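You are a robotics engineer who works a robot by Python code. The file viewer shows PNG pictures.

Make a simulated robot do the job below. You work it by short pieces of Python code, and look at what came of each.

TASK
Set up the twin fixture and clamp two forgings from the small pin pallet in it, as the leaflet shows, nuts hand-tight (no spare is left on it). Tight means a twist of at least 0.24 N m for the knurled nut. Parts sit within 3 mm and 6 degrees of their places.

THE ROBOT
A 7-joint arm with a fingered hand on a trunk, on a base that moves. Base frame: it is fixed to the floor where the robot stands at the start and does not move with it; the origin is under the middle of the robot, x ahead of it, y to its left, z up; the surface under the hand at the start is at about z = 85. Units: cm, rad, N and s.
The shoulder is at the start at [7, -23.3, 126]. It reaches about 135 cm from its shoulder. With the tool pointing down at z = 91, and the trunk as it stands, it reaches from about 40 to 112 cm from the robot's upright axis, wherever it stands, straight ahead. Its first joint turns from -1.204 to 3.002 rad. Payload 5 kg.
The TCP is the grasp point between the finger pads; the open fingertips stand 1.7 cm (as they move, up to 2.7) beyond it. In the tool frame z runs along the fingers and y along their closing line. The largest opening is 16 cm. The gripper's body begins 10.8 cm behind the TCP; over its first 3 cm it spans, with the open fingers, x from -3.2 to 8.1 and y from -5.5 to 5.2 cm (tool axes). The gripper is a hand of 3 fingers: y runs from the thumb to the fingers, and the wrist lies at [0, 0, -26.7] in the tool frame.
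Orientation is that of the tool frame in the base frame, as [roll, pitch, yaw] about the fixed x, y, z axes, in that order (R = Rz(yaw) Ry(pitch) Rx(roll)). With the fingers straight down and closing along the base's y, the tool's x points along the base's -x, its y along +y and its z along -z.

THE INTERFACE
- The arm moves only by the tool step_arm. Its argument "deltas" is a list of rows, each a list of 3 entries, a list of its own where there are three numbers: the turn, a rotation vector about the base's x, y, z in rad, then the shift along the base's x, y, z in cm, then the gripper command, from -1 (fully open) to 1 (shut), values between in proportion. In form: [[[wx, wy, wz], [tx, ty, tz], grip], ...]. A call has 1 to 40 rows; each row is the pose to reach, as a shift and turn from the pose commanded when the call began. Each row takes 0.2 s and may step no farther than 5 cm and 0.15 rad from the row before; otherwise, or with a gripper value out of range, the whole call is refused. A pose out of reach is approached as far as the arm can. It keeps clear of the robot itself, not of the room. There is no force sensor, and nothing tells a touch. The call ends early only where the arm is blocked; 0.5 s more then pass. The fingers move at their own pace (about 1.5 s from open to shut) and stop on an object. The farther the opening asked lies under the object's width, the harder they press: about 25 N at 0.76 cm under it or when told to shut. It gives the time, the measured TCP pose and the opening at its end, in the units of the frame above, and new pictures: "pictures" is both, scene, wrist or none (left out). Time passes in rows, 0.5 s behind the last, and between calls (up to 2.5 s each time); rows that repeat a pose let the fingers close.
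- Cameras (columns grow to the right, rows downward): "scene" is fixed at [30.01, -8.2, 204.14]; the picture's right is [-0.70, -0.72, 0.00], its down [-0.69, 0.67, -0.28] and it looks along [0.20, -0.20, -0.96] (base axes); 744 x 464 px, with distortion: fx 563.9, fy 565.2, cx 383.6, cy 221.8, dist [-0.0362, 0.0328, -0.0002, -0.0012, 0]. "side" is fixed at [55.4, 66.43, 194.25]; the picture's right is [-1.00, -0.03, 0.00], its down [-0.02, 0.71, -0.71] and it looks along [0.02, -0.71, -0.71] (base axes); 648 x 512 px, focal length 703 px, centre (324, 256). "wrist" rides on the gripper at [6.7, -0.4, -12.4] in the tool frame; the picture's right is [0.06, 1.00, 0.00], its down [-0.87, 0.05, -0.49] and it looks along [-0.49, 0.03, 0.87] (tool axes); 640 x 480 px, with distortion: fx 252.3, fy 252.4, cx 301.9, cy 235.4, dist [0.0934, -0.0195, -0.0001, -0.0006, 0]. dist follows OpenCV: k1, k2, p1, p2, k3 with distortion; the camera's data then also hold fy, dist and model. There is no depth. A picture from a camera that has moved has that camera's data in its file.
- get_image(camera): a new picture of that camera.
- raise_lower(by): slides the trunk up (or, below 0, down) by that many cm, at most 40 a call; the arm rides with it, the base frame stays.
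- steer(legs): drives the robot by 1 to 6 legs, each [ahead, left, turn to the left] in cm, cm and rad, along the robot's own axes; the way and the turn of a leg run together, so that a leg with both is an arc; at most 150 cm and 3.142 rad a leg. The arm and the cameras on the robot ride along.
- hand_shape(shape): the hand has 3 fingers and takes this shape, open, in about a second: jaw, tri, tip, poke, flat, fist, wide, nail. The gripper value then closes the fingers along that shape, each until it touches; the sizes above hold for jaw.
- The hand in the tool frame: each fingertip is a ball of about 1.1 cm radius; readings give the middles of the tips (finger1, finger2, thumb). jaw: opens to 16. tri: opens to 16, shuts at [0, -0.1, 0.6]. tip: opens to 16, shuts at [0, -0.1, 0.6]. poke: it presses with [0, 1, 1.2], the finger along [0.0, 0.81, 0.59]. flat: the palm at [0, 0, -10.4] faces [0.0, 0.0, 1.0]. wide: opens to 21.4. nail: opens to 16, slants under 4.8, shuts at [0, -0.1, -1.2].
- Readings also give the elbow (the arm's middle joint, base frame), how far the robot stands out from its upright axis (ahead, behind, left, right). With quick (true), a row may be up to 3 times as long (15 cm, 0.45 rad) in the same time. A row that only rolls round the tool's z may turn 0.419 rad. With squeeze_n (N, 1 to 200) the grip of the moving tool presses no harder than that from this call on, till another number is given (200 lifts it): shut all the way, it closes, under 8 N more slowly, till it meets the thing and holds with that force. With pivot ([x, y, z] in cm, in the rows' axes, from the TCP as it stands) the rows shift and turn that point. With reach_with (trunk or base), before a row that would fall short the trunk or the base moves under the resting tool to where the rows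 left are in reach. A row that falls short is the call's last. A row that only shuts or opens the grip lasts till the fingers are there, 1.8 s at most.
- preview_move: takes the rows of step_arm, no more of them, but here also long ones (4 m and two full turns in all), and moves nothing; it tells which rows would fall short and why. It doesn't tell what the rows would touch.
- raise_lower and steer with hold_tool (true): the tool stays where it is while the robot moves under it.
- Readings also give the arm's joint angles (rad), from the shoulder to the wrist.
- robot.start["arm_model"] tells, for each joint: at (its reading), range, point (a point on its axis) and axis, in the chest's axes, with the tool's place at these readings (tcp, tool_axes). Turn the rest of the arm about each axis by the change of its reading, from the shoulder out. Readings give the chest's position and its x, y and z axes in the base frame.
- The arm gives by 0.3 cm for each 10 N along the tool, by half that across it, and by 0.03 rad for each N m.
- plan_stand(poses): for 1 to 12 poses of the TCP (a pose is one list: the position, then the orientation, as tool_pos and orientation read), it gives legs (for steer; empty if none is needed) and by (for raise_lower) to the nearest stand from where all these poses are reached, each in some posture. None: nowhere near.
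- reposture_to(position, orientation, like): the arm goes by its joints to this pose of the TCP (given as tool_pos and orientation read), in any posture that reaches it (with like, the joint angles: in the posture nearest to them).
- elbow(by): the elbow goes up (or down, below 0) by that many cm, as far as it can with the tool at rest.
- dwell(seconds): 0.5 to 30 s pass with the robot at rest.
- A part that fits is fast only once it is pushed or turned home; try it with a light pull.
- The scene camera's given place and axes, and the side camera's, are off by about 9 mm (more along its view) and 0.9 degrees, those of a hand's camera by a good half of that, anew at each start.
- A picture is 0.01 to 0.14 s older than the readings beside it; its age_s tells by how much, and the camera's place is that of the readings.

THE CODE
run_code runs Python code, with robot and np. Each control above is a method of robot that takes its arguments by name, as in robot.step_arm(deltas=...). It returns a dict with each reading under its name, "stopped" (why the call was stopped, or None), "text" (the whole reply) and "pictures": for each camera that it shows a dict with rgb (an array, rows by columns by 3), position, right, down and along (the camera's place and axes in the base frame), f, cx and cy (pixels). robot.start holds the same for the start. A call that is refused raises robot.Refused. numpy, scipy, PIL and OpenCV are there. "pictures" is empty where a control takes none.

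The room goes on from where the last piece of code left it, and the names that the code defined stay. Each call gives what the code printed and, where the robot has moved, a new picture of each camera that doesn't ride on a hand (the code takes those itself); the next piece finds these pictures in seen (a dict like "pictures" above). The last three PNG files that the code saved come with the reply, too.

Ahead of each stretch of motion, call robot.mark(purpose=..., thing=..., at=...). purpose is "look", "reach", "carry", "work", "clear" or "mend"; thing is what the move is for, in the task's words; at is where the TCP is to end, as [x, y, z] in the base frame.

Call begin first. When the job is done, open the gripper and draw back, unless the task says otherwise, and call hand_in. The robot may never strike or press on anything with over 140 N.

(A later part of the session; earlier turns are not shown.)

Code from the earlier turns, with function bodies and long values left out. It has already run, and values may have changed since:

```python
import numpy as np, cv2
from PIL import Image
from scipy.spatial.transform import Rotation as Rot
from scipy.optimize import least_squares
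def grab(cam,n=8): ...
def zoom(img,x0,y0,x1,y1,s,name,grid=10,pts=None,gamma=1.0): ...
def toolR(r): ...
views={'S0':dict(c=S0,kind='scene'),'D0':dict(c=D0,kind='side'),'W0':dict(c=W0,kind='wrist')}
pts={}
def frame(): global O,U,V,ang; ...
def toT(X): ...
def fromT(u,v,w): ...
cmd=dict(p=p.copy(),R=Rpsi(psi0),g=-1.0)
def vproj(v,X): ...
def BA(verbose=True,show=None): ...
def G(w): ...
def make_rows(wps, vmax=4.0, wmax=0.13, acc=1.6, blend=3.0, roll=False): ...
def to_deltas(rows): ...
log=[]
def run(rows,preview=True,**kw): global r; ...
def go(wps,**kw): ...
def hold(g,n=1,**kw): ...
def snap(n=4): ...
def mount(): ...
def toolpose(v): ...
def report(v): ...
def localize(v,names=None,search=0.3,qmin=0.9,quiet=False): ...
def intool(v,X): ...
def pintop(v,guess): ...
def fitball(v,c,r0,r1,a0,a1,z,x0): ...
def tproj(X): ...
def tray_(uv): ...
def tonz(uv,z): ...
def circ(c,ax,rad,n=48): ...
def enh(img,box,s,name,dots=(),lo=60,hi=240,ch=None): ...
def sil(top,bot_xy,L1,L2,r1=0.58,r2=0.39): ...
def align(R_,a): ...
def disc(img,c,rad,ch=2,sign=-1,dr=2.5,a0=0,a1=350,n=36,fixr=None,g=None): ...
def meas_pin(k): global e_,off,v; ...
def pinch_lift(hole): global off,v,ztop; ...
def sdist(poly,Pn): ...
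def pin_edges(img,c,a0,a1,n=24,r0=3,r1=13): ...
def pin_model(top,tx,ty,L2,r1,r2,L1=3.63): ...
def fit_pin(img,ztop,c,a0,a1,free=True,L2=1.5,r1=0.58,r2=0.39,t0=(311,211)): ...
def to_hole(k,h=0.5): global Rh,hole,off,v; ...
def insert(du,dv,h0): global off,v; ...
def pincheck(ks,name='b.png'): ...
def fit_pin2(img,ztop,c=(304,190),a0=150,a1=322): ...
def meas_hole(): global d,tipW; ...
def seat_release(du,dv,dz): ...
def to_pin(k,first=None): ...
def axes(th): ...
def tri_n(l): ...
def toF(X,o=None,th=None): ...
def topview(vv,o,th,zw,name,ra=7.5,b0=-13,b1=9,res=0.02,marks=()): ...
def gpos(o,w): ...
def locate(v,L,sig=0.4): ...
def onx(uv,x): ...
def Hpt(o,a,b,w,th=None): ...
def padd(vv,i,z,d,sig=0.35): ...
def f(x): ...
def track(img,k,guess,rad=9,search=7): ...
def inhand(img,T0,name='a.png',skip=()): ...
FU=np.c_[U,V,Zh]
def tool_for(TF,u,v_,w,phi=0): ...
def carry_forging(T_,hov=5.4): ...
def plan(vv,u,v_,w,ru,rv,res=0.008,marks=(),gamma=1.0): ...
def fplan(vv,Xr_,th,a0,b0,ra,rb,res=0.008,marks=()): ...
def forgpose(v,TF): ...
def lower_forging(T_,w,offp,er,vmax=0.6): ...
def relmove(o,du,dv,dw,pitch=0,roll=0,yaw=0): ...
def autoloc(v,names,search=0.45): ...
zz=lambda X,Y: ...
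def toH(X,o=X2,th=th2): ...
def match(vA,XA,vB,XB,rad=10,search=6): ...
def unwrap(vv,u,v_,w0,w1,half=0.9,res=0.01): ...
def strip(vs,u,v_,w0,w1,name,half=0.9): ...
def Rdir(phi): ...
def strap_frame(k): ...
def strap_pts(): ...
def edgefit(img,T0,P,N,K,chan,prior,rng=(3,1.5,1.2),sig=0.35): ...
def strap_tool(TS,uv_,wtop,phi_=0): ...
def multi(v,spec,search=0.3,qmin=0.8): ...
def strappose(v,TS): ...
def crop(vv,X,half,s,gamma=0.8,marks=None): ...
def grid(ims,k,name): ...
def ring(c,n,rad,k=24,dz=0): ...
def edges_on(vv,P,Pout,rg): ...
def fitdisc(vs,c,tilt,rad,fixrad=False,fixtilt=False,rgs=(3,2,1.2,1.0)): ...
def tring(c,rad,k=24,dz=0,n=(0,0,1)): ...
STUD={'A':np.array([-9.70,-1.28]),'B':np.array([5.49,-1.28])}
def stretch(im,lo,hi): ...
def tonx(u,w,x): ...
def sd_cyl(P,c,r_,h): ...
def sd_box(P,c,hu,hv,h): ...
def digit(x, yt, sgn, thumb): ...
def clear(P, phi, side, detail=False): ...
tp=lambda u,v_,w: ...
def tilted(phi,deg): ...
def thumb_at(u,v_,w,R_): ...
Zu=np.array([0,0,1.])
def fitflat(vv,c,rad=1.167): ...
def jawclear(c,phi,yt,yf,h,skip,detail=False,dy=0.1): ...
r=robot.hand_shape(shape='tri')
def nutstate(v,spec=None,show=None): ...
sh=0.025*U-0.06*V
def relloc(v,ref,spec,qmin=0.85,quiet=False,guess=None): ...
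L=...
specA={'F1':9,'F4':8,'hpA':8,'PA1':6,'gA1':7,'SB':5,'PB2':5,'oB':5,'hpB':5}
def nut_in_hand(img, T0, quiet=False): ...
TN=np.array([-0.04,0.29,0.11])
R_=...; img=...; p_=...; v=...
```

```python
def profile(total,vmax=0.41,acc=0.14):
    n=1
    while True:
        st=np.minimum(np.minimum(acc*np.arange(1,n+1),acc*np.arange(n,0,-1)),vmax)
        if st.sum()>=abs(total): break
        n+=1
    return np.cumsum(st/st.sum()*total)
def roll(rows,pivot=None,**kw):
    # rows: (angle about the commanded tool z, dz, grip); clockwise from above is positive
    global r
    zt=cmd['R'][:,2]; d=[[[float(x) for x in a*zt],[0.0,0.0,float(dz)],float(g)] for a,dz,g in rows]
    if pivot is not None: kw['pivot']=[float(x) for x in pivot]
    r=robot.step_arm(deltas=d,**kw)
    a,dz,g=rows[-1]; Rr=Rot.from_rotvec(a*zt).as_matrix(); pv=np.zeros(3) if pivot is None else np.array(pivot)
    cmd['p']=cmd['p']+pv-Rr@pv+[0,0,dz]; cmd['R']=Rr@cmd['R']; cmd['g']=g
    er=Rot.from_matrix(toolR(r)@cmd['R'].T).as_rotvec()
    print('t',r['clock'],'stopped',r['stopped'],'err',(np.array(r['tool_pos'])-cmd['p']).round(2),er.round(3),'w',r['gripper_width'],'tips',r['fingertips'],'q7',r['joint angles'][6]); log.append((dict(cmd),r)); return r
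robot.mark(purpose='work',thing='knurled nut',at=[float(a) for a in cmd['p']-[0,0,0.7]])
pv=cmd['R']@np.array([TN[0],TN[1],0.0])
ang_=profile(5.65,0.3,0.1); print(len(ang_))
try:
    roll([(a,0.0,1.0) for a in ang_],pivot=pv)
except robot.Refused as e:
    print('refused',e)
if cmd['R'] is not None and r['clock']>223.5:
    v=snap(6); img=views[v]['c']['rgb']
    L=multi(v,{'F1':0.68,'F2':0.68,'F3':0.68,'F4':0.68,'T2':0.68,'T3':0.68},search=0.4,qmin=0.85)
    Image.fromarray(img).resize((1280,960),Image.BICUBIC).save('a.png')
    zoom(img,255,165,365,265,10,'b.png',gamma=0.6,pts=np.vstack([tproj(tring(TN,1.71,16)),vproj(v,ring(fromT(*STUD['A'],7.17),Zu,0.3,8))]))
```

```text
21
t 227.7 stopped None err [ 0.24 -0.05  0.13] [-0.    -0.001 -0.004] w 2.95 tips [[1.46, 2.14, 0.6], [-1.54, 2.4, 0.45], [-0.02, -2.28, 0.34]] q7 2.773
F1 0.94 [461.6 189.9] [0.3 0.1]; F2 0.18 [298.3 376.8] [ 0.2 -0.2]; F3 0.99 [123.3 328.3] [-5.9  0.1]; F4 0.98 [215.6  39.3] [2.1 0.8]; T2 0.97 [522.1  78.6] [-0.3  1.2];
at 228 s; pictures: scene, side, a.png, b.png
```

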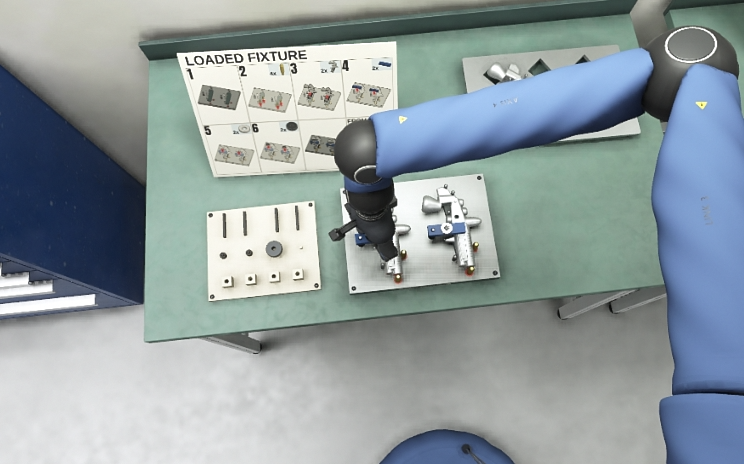

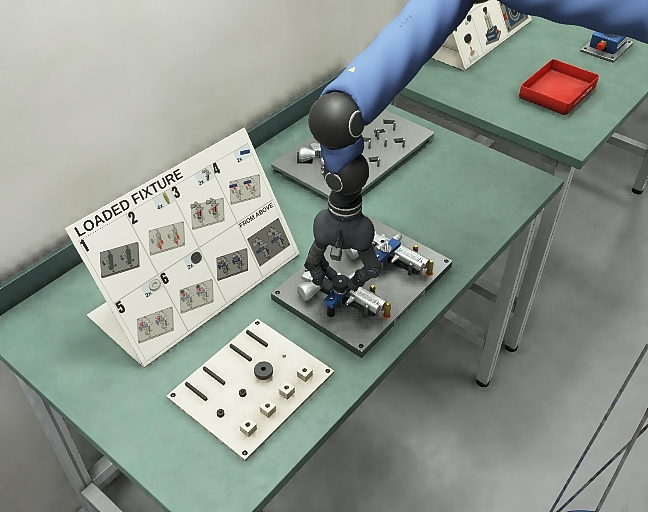

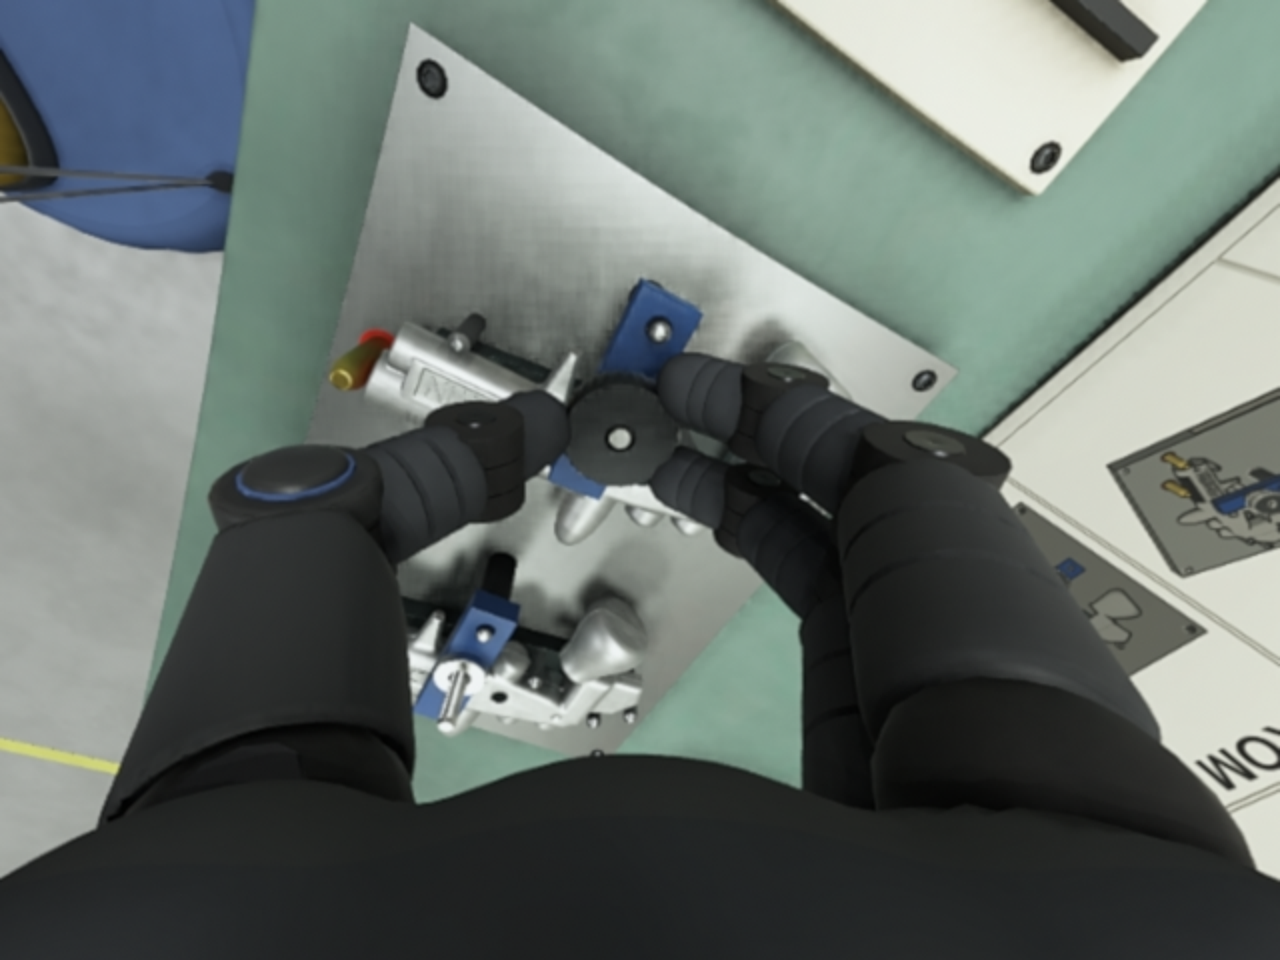

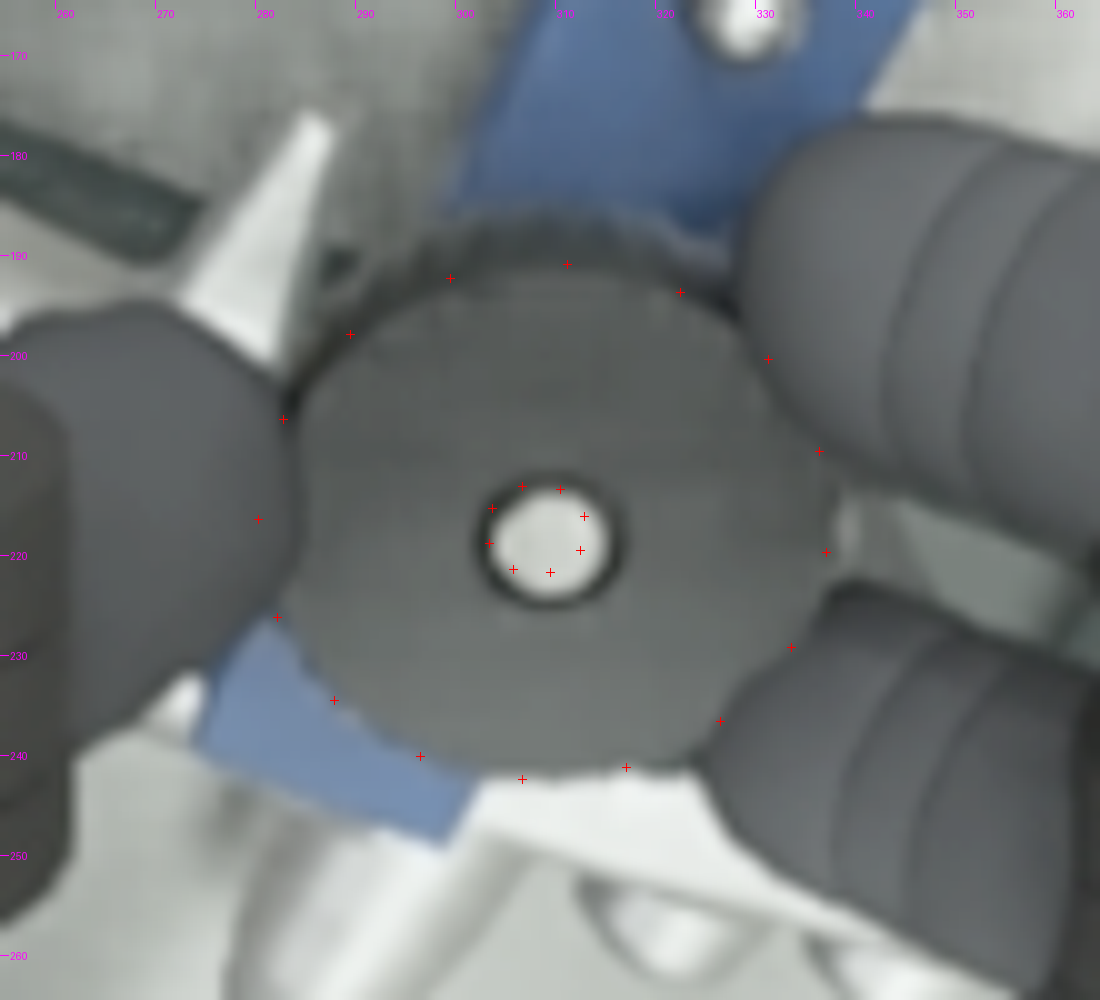

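```python
def stud_vs_nut(v,show=None):
    # height of the stud's top above the nut's top, from their parallax; also nut top in the tool frame
    img=views[v]['c']['rgb']; im=cv2.GaussianBlur(img.astype(np.float32).mean(2),(0,0),0.5)
    sub=im[200:240,295:325]; th=(sub.max()+np.median(sub))/2
    m=cv2.resize(sub,None,fx=6,fy=6,interpolation=cv2.INTER_CUBIC)>th; yy,xx=np.nonzero(m)
    far=200+(yy.max()+0.5)/6-0.5; cx=295+(xx.mean()+0.5)/6-0.5
    return cx,far
def nut_top(v,stud):
    # nut top height from its rim, the nut being centred on the stud
    x=np.array([stud[0],stud[1],toT(toolpose(v)[0])[2]-0.05]); a=np.radians(np.r_[np.arange(128,196,4)]); p_,R_=toolpose(v)
    dirs=np.cos(a)[:,None]*R_[:,0]+np.sin(a)[:,None]*R_[:,1]; dirs=np.vstack([dirs,np.cos(a)[:,None]*R_[:,0]-np.sin(a)[:,None]*R_[:,1]])
    dirs=dirs[(dirs@R_[:,1])<0.42]
    im=cv2.GaussianBlur(views[v]['c']['rgb'].astype(np.float32),(0,0),0.5); w=x[2]
    for rg in (4,2):
        P=fromT(x[0],x[1],w)+1.71*dirs; uv=vproj(v,P); nn=vproj(v,P+0.02*dirs)-uv; nn/=np.linalg.norm(nn,axis=1)[:,None]
        s=np.arange(-rg-0.5,rg+0.51,0.1); Q=(uv[:,None]+s[None,:,None]*nn[:,None]).astype(np.float32); pr=cv2.remap(im,Q[...,0],Q[...,1],cv2.INTER_CUBIC)
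        gr=np.linalg.norm(pr[:,10:]-pr[:,:-10],axis=2); sm=(s[10:]+s[:-10])/2; ob=uv+sm[gr.argmax(1)][:,None]*nn; ok=gr.max(1)>12
        w=least_squares(lambda y:((vproj(v,fromT(x[0],x[1],y[0])+1.71*dirs)-ob)*nn).sum(1)[ok],[w],loss='cauchy',f_scale=0.4).x[0]
    return w
def endcheck(stud,spec,name='b.png'):
    global v,img
    v=snap(4); img=views[v]['c']['rgb']
    L=multi(v,spec,search=0.4,qmin=0.85); off=locate(v,L,0.3); w=nut_top(v,stud)
    p_,R_=toolpose(v); print('NUT TOP',round(w,3),'TCP w',round(toT(p_)[2],3),'stud in tool',intool(v,fromT(*stud,w)).round(2),'stud blob',np.round(stud_vs_nut(v),1))
    zoom(img,255,165,365,265,8,name,gamma=0.6,pts=vproj(v,ring(fromT(*stud,w),Zu,1.71,16))); return w
specEA={'F1':0.68,'F4':0.68,'T2':0.68}
hist=[endcheck(STUD['A'],specEA)]
def cycle(S=5.7,adv=0.113,dz0=0.0,vf=0.41,pvt=(-0.02,0.29)):
    pv=cmd['R']@np.array([pvt[0],pvt[1],0.0]); go_=G(4.1)
    b=profile(S,0.41,0.15); f=profile(S,vf,0.14)
    rows=[(0,0,go_)]+[(-a,dz0*a/S,go_) for a in b]+[(-S,dz0,1.0)]+[(-S+a,dz0-adv*a/S,1.0) for a in f]
    print(len(rows),end=' '); return roll(rows,pivot=pv)
cycle(5.65,dz0=0.04)
hist.append(endcheck(STUD['A'],specEA,'c.png'))
```

```text
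F1 0.95 [461.6 189.9] [0.3 0.1]; F4 0.98 [215.6  39.3] [2.1 0.8]; T2 0.97 [522.1  78.6] [-0.3  1.2]; 
res [-0.2  0.2 -0.1  0.1  0.1 -0.2] [-0.001 -0.001  0.001 -0.08   0.029  0.099]
W79 tool [ 53.96 -27.95  94.58] minus cmd [0.07 0.04 0.18] [-0.0015 -0.0022 -0.0021] minus reading [-0.17  0.09  0.06]
NUT TOP 7.351 TCP w 7.454 stud in tool [-0.06  0.33  0.11] stud blob [309.6 223.4]
34 t 237.1 stopped None err [ 0.   -0.08 -0.04] [ 0.001  0.    -0.   ] w 2.62 tips [[1.54, 2.31, 0.67], [-1.5, 2.43, 0.64], [0.01, -2.32, 0.36]] q7 2.759
F1 0.95 [464.2 190.9] [0.5 0.9]; F4 0.98 [215.7  38.3] [1.5 1.2]; T2 0.96 [526.2  78.1] [0.2 1.7]; 
res [-0.2  0.1 -0.   0.1  0.1 -0.2] [-0.001 -0.     0.002 -0.052  0.045  0.023]
W80 tool [ 53.92 -27.99  94.36] minus cmd [0.03 0.   0.03] [ 0.0016  0.0011 -0.0016] minus reading [0.03 0.08 0.08]
NUT TOP 7.256 TCP w 7.232 stud in tool [-0.02  0.36 -0.02] stud blob [310.2 224.4]
at 237 s; pictures: scene, side, b.png, c.png
```

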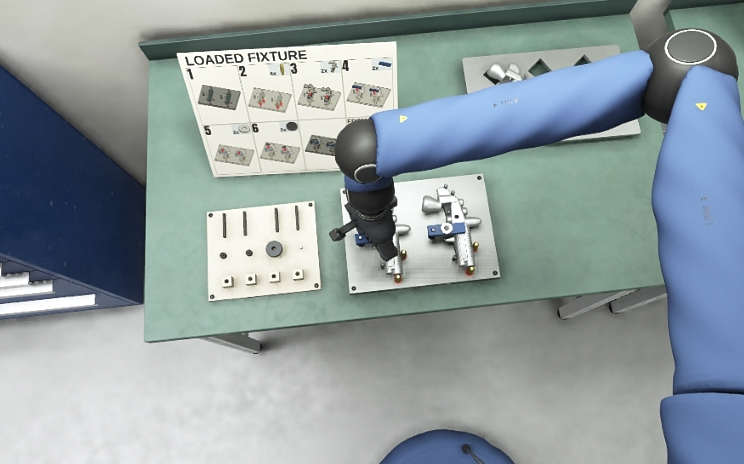

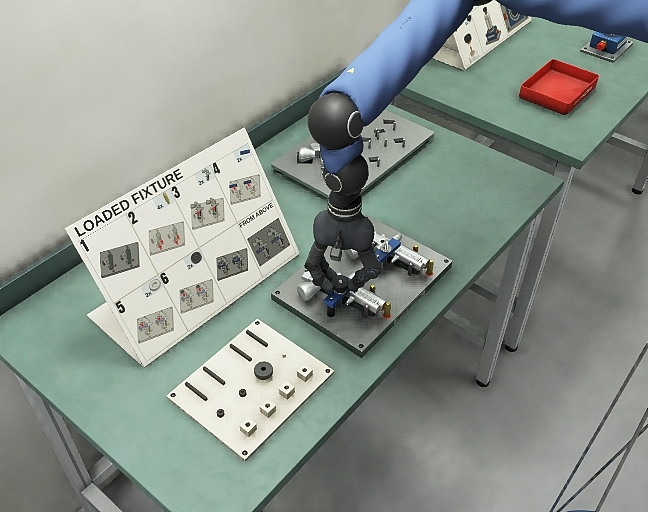

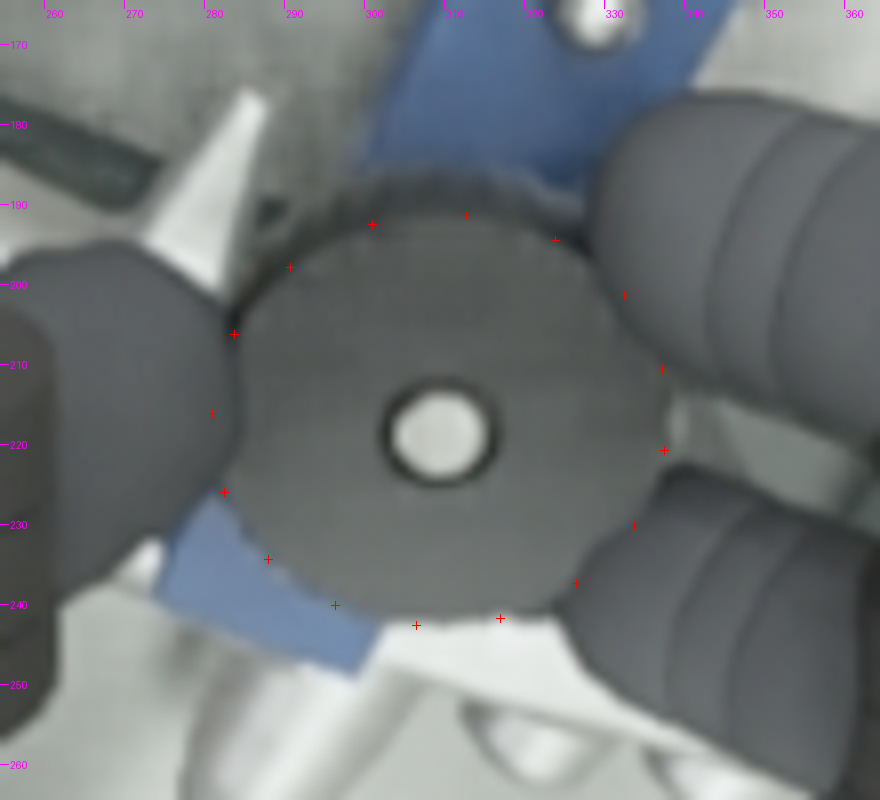

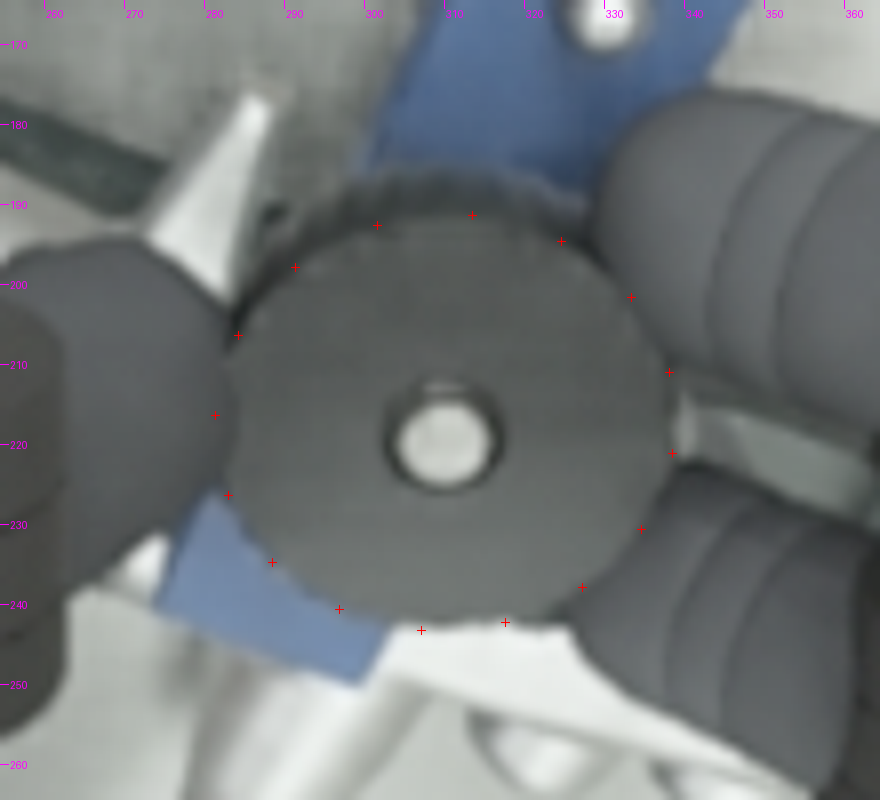

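```python
cA,_,_=fitdisc(['W70','W68'],fromT(*STUD['A'],4.82),[0,0],1.167,fixrad=True,fixtilt=True,rgs=(2,1.2,1)); 
for it in range(4):
    cycle(5.7,dz0=0.06 if it==0 else 0.0,pvt=(-0.02,0.32))
    hist.append(endcheck(STUD['A'],specEA,'c.png'))
    if r['stopped'] or hist[-2]-hist[-1]<0.04 or hist[-1]<6.86: break
print(np.round(hist,3))
```

```text
disc [-9.677 -1.24   5.092  0.     0.     1.167] tilt deg 0.0 sd [0.012 0.01  0.021 0.001 0.001 0.001]
34 t 246.9 stopped None err [ 0.    0.05 -0.07] [ 0.002  0.002 -0.005] w 2.62 tips [[1.54, 2.31, 0.67], [-1.5, 2.43, 0.64], [-0.01, -2.37, 0.29]] q7 2.765
F1 0.95 [464.7 190.8] [ 1.5 -0.7]; F4 0.98 [214.8  38.4] [ 2.9 -0.4]; T2 0.96 [526.8  77.4] [ 1.6 -0.2]; 
res [-0.1  0.1 -0.1  0.1  0.1 -0.1] [ 0.     0.001  0.001 -0.133 -0.004  0.088]
W81 tool [ 53.95 -27.99  94.28] minus cmd [ 0.06 -0.    0.01] [ 0.0019  0.0016 -0.004 ] minus reading [ 0.06 -0.05  0.08]
NUT TOP 7.145 TCP w 7.156 stud in tool [-0.02  0.33  0.01] stud blob [309.8 224.9]
34 t 256.7 stopped None err [ 0.05 -0.   -0.07] [-0.003 -0.001 -0.002] w 2.63 tips [[1.54, 2.31, 0.67], [-1.5, 2.43, 0.64], [0.02, -2.31, 0.37]] q7 2.763
F1 0.94 [465.9 190.5] [ 1.2 -0.9]; F4 0.98 [214.2  36.4] [ 0.8 -0.5]; T2 0.96 [529.2  76.1] [ 1.1 -1.1]; 
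res [-0.2  0.1  0.  -0.   0.1 -0.1] [ 0.     0.001 -0.001 -0.055 -0.024  0.017]
W82 tool [ 53.9  -28.01  94.18] minus cmd [ 0.01 -0.02  0.02] [-0.005   0.0015 -0.0031] minus reading [-0.04 -0.02  0.09]
NUT TOP 7.023 TCP w 7.05 stud in tool [0.01 0.37 0.03] stud blob [310.4 225.6]
34 t 266.4 stopped None err [ 0.1   0.92 -0.01] [ 0.009 -0.007  0.011] w 2.32 tips [[1.54, 0.48, 0.04], [-1.45, 2.89, 0.81], [0.07, -2.08, 0.33]] q7 2.752
F1 0.9 [461.  205.2] [2.2 0.2]; F4 0.98 [219.9  56.8] [2.5 0.4]; T2 0.97 [521.1  98.8] [2.6 0.4]; 
res [-0.1  0.2  0.   0.   0.  -0.2] [-0.001  0.002  0.001 -0.108  0.026 -0.01 ]
W83 tool [ 54.01 -27.03  94.07] minus cmd [0.12 0.96 0.03] [ 0.0069 -0.007   0.013 ] minus reading [0.02 0.04 0.04]
NUT TOP 6.957 TCP w 6.944 stud in tool [-0.98  0.5  -0.02] stud blob [310.6 239.4]
34 t 276.3 stopped None err [-0.48 -0.81  1.21] [-0.012  0.009  0.006] w 1.09 tips [[1.43, -0.12, -0.21], [-1.55, 1.36, 0.45], [-0.04, -1.1, 0.11]] q7 2.752
F1 0.95 [467.4 178.4] [0.6 0.5]; F4 0.98 [223.2  20.9] [2.  1.5]; T2 0.96 [531.9  64. ] [0.1 1.4]; 
res [-0.2  0.1 -0.1  0.   0.1 -0.1] [-0.001  0.     0.001 -0.072  0.045  0.064]
W84 tool [ 53.43 -28.7   95.19] minus cmd [-0.46 -0.71  1.26] [-0.0117  0.0098  0.0046] minus reading [0.02 0.1  0.05]
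NUT TOP 8.532 TCP w 8.063 stud in tool [ 0.78  0.66 -0.48] stud blob [304.  239.4]
[7.351 7.256 7.145 7.023 6.957 8.532]
at 276 s; pictures: scene, side, c.png
```

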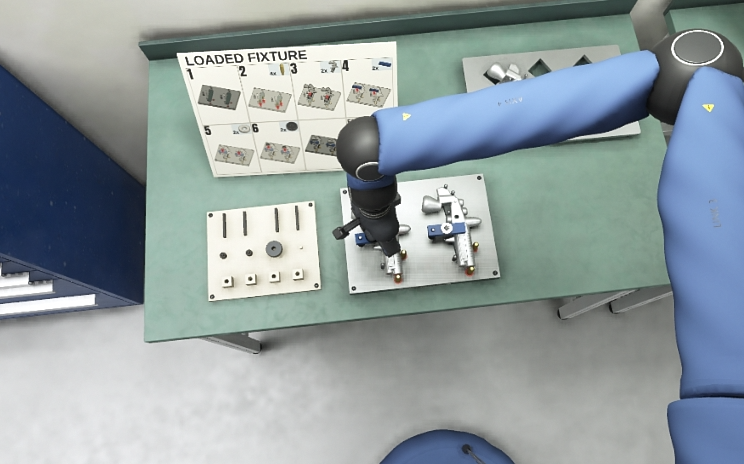

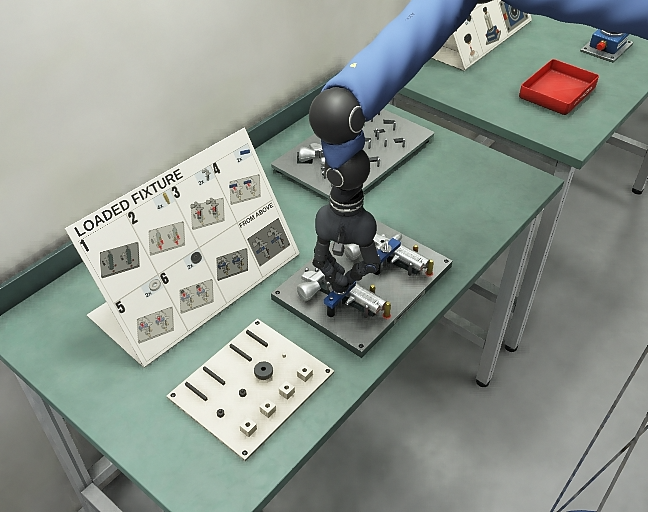

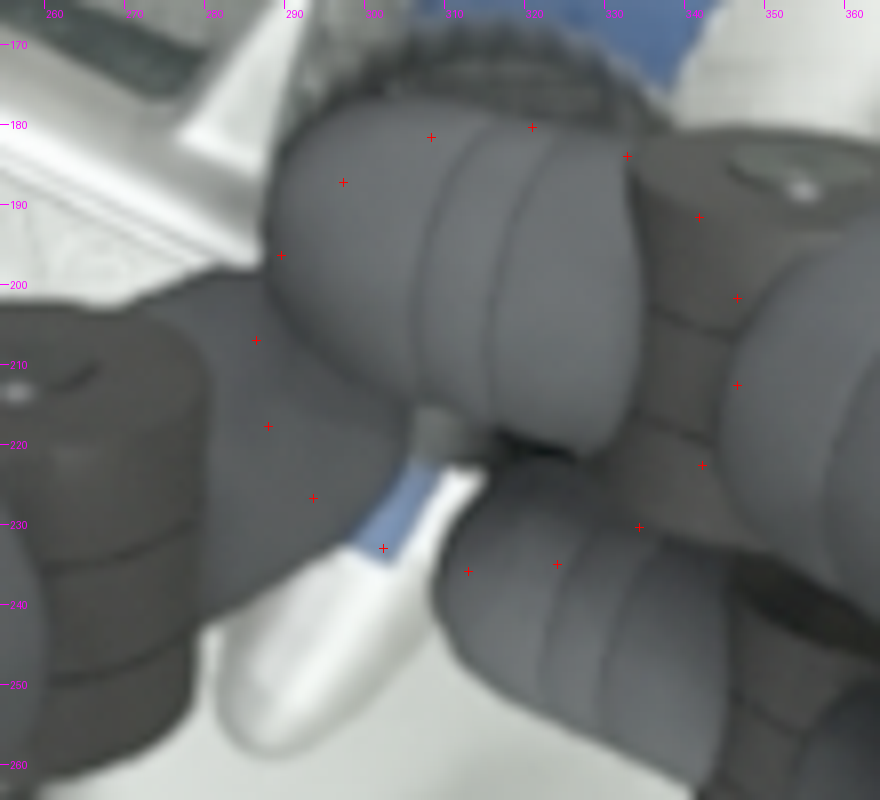

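```python
p_=cmd['p'].copy(); R_=cmd['R']; dfl=np.array([-0.48,-0.72,1.24])
robot.mark(purpose='mend',thing='knurled nut',at=[float(a) for a in p_+[0,0,2.6]])
run([(p_+dfl*0.35,R_,1.0),(p_+dfl*0.75,R_,1.0),(p_+dfl+[0,0,0.1],R_,1.0),(p_+dfl+[0,0,0.7],R_,G(1.0)),(p_+dfl*[0.5,0.5,1]+[0,0,1.2],R_,G(3.0)),(p_+[0,0,2.6],R_,G(4.2)),(p_+[0,0,2.6],R_,G(4.2))],preview=False)
v=snap(6); img=views[v]['c']['rgb']
L=multi(v,specEA,search=0.4,qmin=0.85); off=locate(v,L,0.3)
Image.fromarray(img).resize((1280,960),Image.BICUBIC).save('a.png')
zoom(img,250,140,370,260,9,'b.png',gamma=0.6,pts=vproj(v,ring(fromT(*STUD['A'],6.92),Zu,1.71,16)))
D,_=grab('side',12); views['Dx']=dict(c=D,kind='side'); uv=vproj('Dx',fromT(-7,-1,4))[0]
zoom(D['rgb'],int(uv[0])-55,int(uv[1])-40,int(uv[0])+55,int(uv[1])+45,10,'c.png',gamma=0.7)
```

```text
t 278.0 stopped None pos [54.01, -27.99, 96.53] err [ 0.12 -0.    0.  ] [-0.001  0.003  0.001] w 4.12 tips [[1.53, 3.13, 0.63], [-1.47, 3.06, 0.71], [-0.01, -3.24, 0.48]] q [1.4, 0.963, -1.742, 1.948, -1.316, -0.213, 2.784]
F1 0.96 [450.9 182.3] [ 1.2 -0.8]; F4 0.98 [225.5  42.5] [3. 1.]; T2 0.97 [505.2  79. ] [ 0.7 -0. ]; 
res [-0.1  0.2 -0.1 -0.   0.1 -0.1] [-0.001  0.002 -0.001 -0.126  0.028  0.169]
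W85 tool [ 53.91 -28.03  96.62] minus cmd [ 0.02 -0.04  0.09] [0.0002 0.0041 0.0011] minus reading [-0.1  -0.04  0.09]
at 278 s; pictures: scene, side, a.png, b.png, c.png
```

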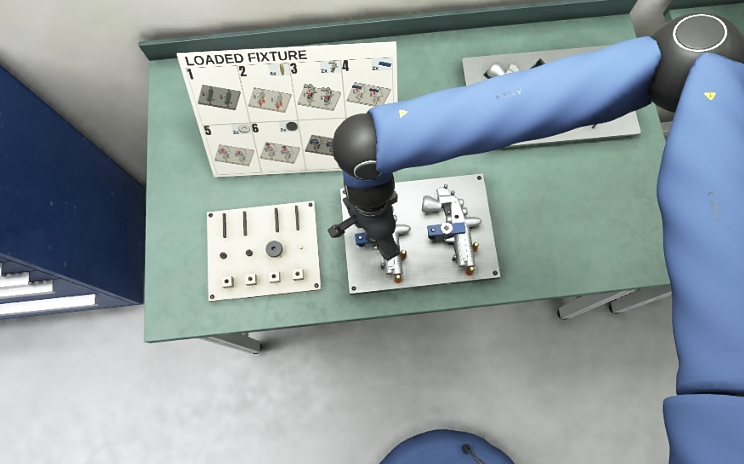

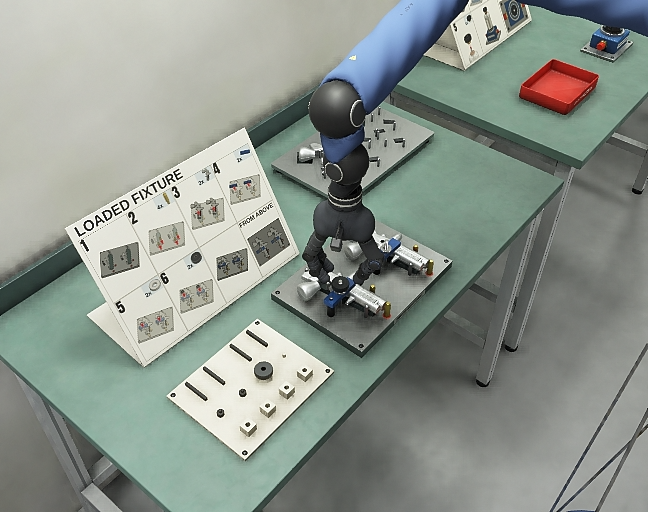

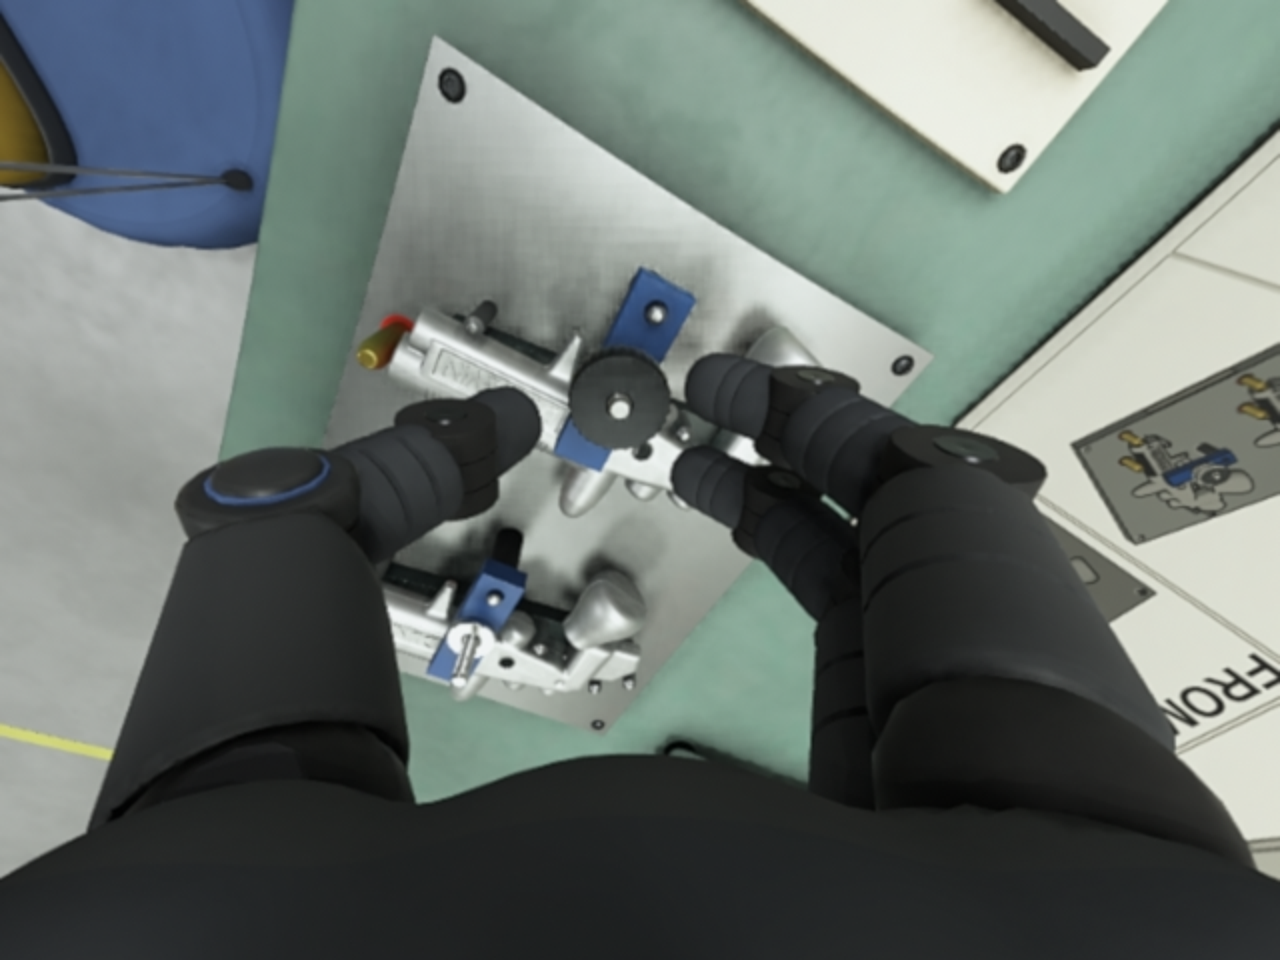

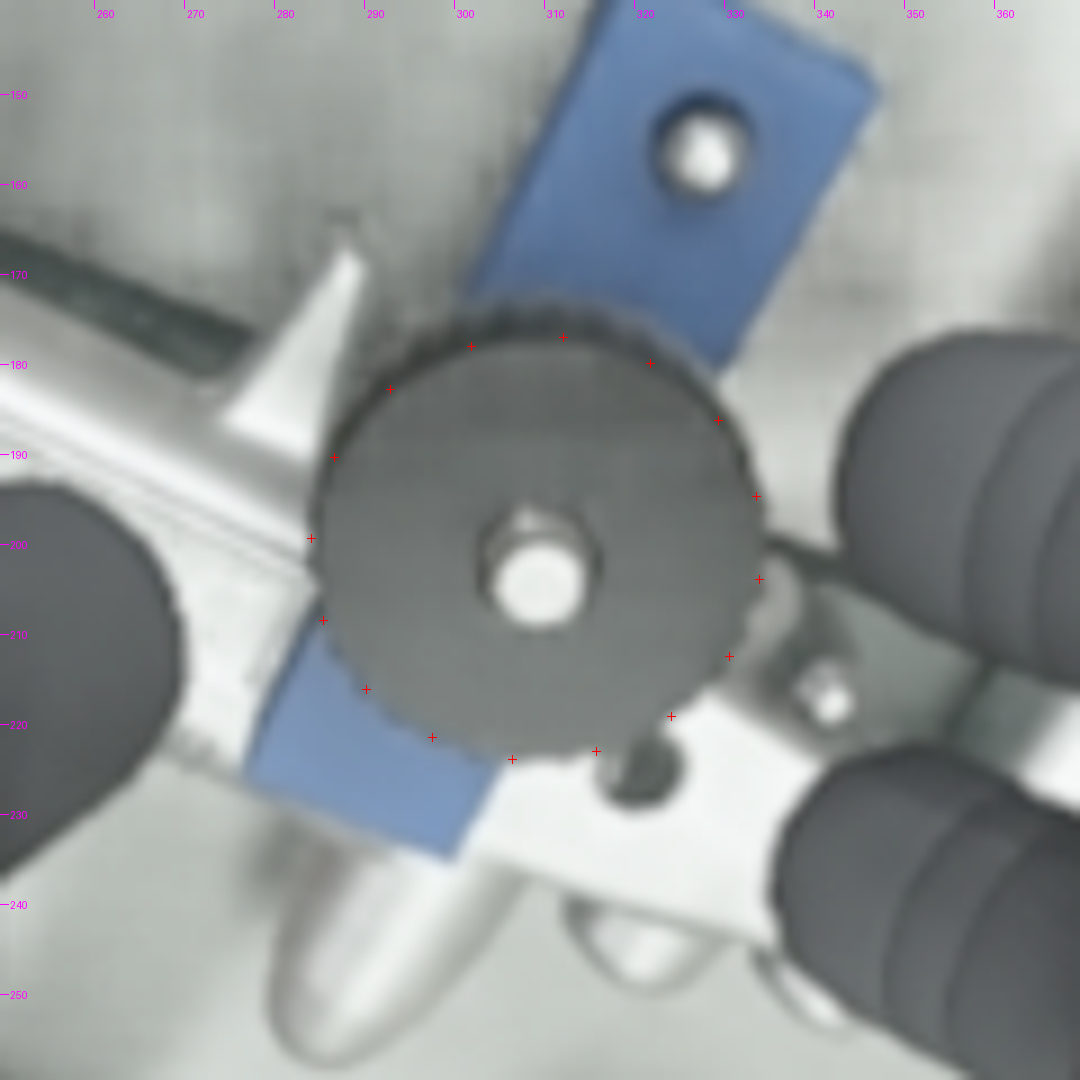

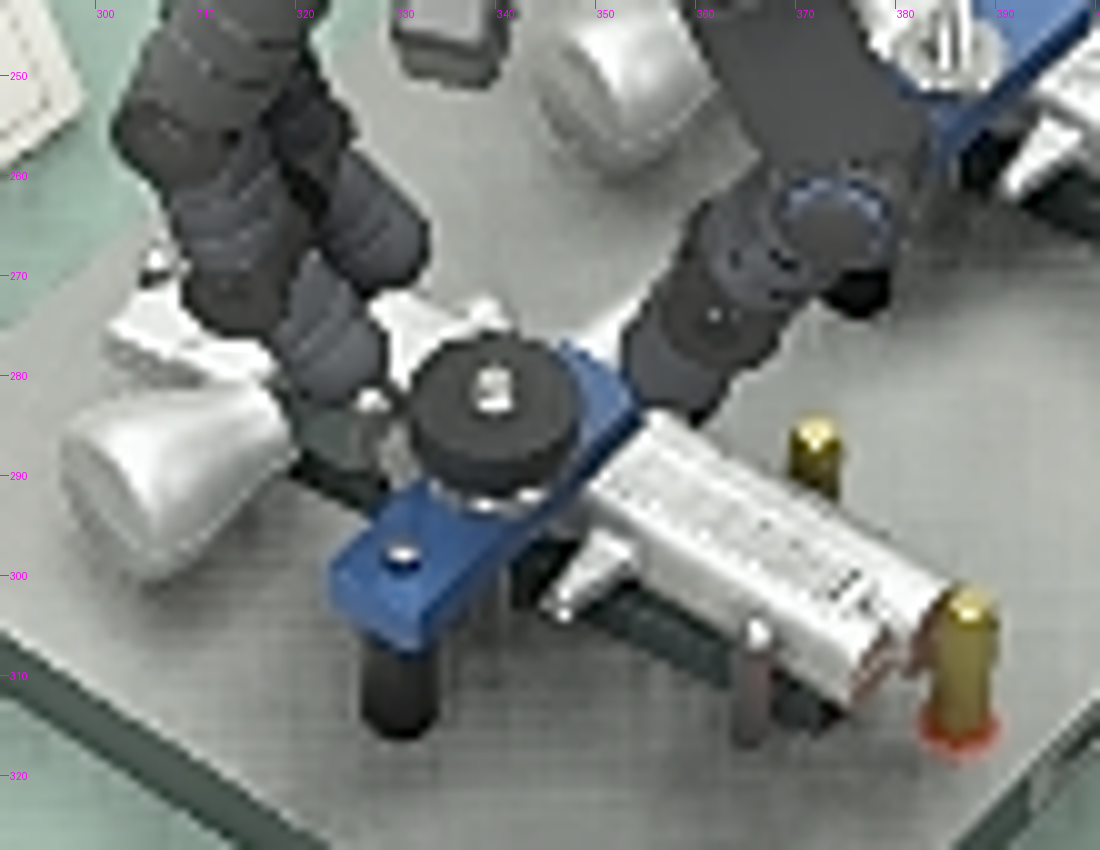

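```python
robot.mark(purpose='work',thing='knurled nut',at=[float(a) for a in cmd['p']-[0,0,2.5]])
p_,R_=toolpose(v); cS=fromT(*STUD['A'],6.92); print('stud in tool',intool(v,cS).round(2))
Rr=Rot.from_rotvec(-0.3*cmd['R'][:,2]).as_matrix(); R1=Rr@cmd['R']
pg=cS-R1@np.array([-0.01,0.30,0.0])-np.array([0.04,-0.015,0.04])
rows=make_rows([(pg,R1,G(4.2))],vmax=0.8,acc=0.35,wmax=0.1); rows+=[(pg,R1,1.0),(pg,R1,1.0)]
run(rows,squeeze_n=200)
def twist_state(spec,stud):
    global v,img
    v=snap(6); img=views[v]['c']['rgb']; L=multi(v,spec,search=0.4,qmin=0.85); off=locate(v,L,0.3)
    p_,R_=toolpose(v); e=Rot.from_matrix(R_@cmd['R'].T).as_rotvec(); er=Rot.from_matrix(toolR(r)@cmd['R'].T).as_rotvec()
    print('lag z: camera',e[2].round(4),'reading',er[2].round(4),'q7',r['joint angles'][6],'stud in tool',intool(v,fromT(*stud,6.92)).round(2)); return v
v0=twist_state(specEA,STUD['A']); q70=r['joint angles'][6]
pv=cmd['R']@np.array([-0.01,0.30,0.0])
roll([(a,0,1.0) for a in (0.03,0.07,0.11,0.14)],pivot=pv)
v1=twist_state(specEA,STUD['A']); print('q7 moved',r['joint angles'][6]-q70)
def polar(vv,stud,w,r0=1.45,r1_=1.95):
    a=np.radians(np.arange(0,360,0.25)); rr=np.arange(r0,r1_,0.008); X=fromT(*stud,w)+rr[:,None,None]*(np.cos(a)[None,:,None]*U+np.sin(a)[None,:,None]*V)
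    uv=vproj(vv,X.reshape(-1,3)).reshape(len(rr),len(a),2).astype(np.float32); o_=cv2.remap(views[vv]['c']['rgb'],uv[...,0],uv[...,1],cv2.INTER_CUBIC); return (255*(o_/255.)**0.5).astype(np.uint8)
Image.fromarray(np.vstack([polar(k,STUD['A'],6.92,1.3,2.3) for k in ('W85',v0,v1)])).save('a.png')
zoom(img,255,165,365,265,8,'b.png',gamma=0.6)
```

```text
stud in tool [0.03 0.37 2.57]
t 280.9 stopped None pos [53.94, -28.04, 93.95] err [ 0.02  0.04 -0.05] [-0.     0.005  0.001] w 2.63 tips [[1.54, 2.35, 0.62], [-1.49, 2.31, 0.62], [0.03, -2.43, 0.38]] q [1.379, 0.951, -1.777, 1.918, -1.269, -0.232, 2.461]
F1 0.91 [436.7 241.7] [-2.4  7.4]; F4 0.36 [260.1   9. ] [ 2.1 -1.6]; T2 0.96 [517.9 151.8] [ 3.4 -1.2]; 
res [-0.1  0. ] [ 0.001  0.003  0.    -0.069 -0.068 -0.045]
W86 tool [ 53.97 -28.05  94.05] minus cmd [0.04 0.03 0.04] [-0.0011  0.0066  0.0017] minus reading [ 0.03 -0.01  0.1 ]
lag z: camera 0.0017 reading 0.0008 q7 2.461 stud in tool [-0.05  0.29 -0.  ]
t 282.1 stopped None err [-0.03  0.02 -0.03] [-0.001 -0.002  0.01 ] w 2.52 tips [[1.51, 2.2, 0.56], [-1.49, 2.31, 0.62], [0.01, -2.3, 0.39]] q7 2.595
F1 0.36 [456.7 218.1] [ 2.6 -0. ]; F4 0.98 [238.1  20.5] [0.7 0.5]; T2 0.96 [523.9 122.2] [-2.5  0.2]; 
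res [-0.1  0.   0.1  0. ] [ 0.    -0.002  0.001 -0.021  0.004  0.168]
W87 tool [ 53.91 -27.94  93.99] minus cmd [-0.01  0.1  -0.01] [-0.0011 -0.003   0.0093] minus reading [0.01 0.08 0.02]
lag z: camera 0.0093 reading 0.0098 q7 2.595 stud in tool [-0.12  0.36 -0.05]
q7 moved 0.13400000000000034
at 282 s; pictures: scene, side, a.png, b.png
```

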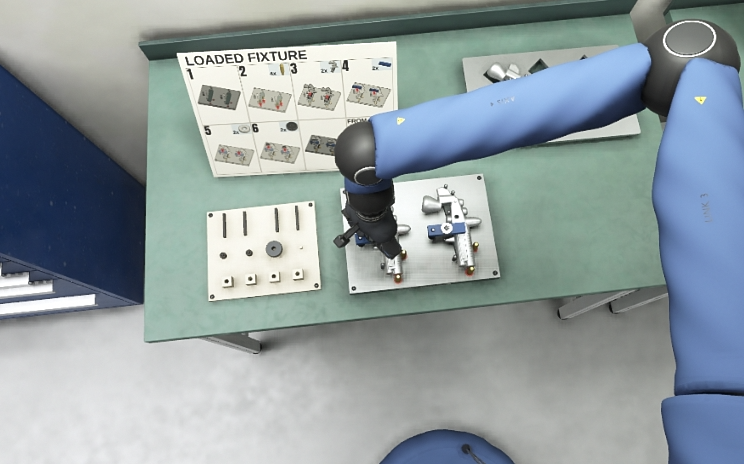

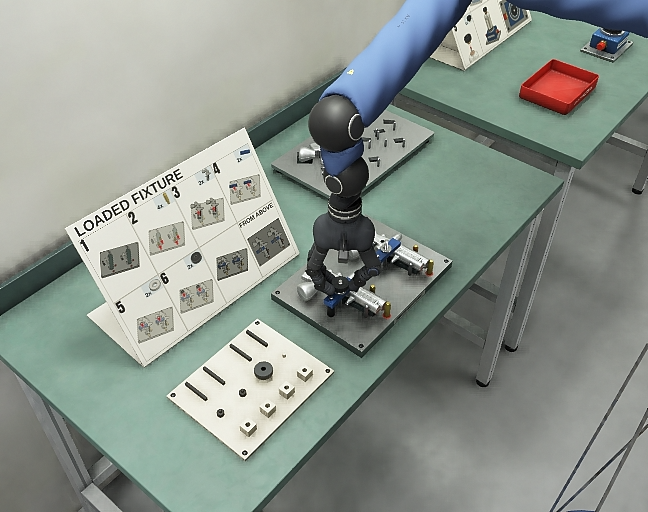

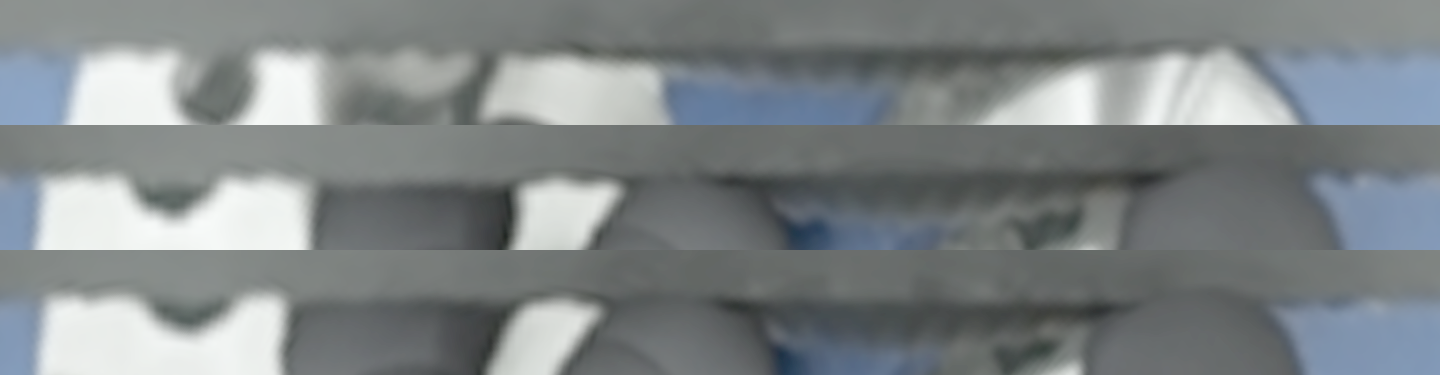

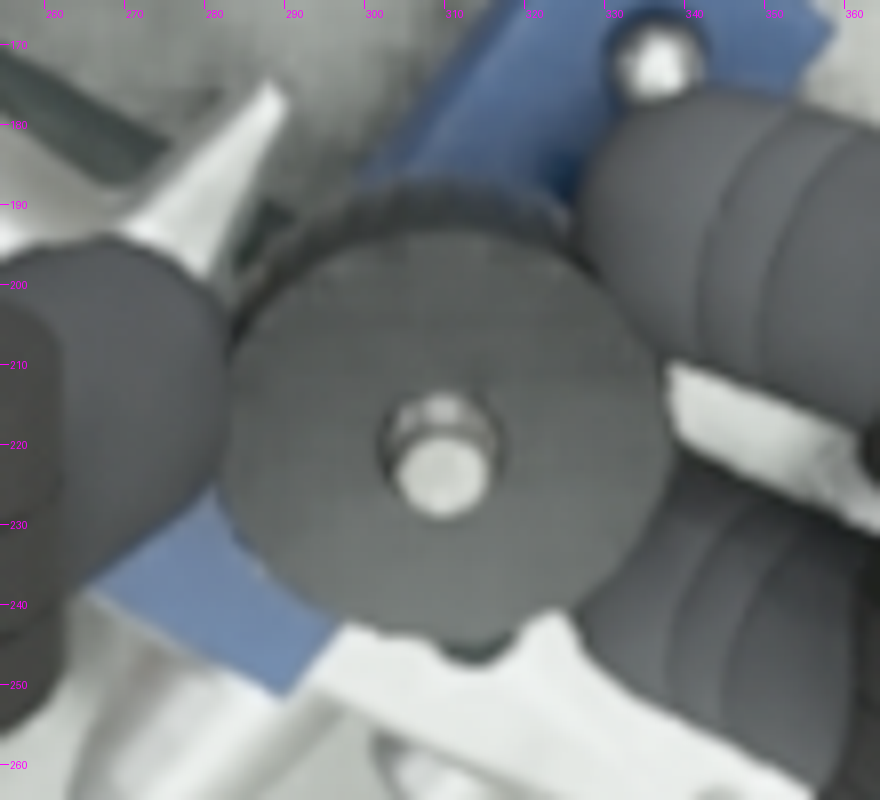

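```python
def knurl(vv,stud,wtop,a0,a1):
    # brightness of the knurled side band by azimuth
    a=np.radians(np.arange(a0,a1,0.25)); ws=np.arange(wtop-0.15,wtop-1.3,-0.02)
    X=fromT(*stud,0)+1.70*(np.cos(a)[None,:,None]*U+np.sin(a)[None,:,None]*V)+ws[:,None,None]*Zu
    uv=vproj(vv,X.reshape(-1,3)).reshape(len(ws),len(a),2).astype(np.float32); return cv2.remap(views[vv]['c']['rgb'].astype(np.float32).mean(2),uv[...,0],uv[...,1],cv2.INTER_CUBIC),np.degrees(a)
for k in (v0,v1):
    L=[(pts['hpA'],None)]
S_=[]
for k in ('W85',v0,v1):
    g,a=knurl(k,STUD['A'],6.92,195,255); g=g-cv2.GaussianBlur(g,(0,0),sigmaX=25,sigmaY=0.1); S_.append(np.clip(g*14+128,0,255).astype(np.uint8))
    s=g[35:].mean(0)*np.hanning(len(a)); print(k,[(n,round(float(abs(c)/len(a)),2),round(float(np.degrees(-np.angle(c))/n),1)) for n in (28,32,36,40,44,48) for c in [(s*np.exp(-1j*n*np.radians(a-225))).sum()]])
Image.fromarray(cv2.resize(np.vstack(S_),None,fx=4,fy=4,interpolation=cv2.INTER_CUBIC)).save('a.png')
```

```text
W85 [(28, 0.6, -3.3), (32, 0.49, -2.7), (36, 0.27, -2.3), (40, 0.07, -2.0), (44, 0.03, 2.1), (48, 0.09, 2.0)]
W86 [(28, 0.13, 4.8), (32, 0.14, 5.1), (36, 0.02, 3.9), (40, 0.1, 0.5), (44, 0.12, 0.4), (48, 0.08, -0.1)]
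W87 [(28, 0.5, -3.4), (32, 0.51, -2.6), (36, 0.32, -2.0), (40, 0.14, -1.3), (44, 0.08, -0.9), (48, 0.08, -0.3)]
at 282 s; pictures: a.png
```

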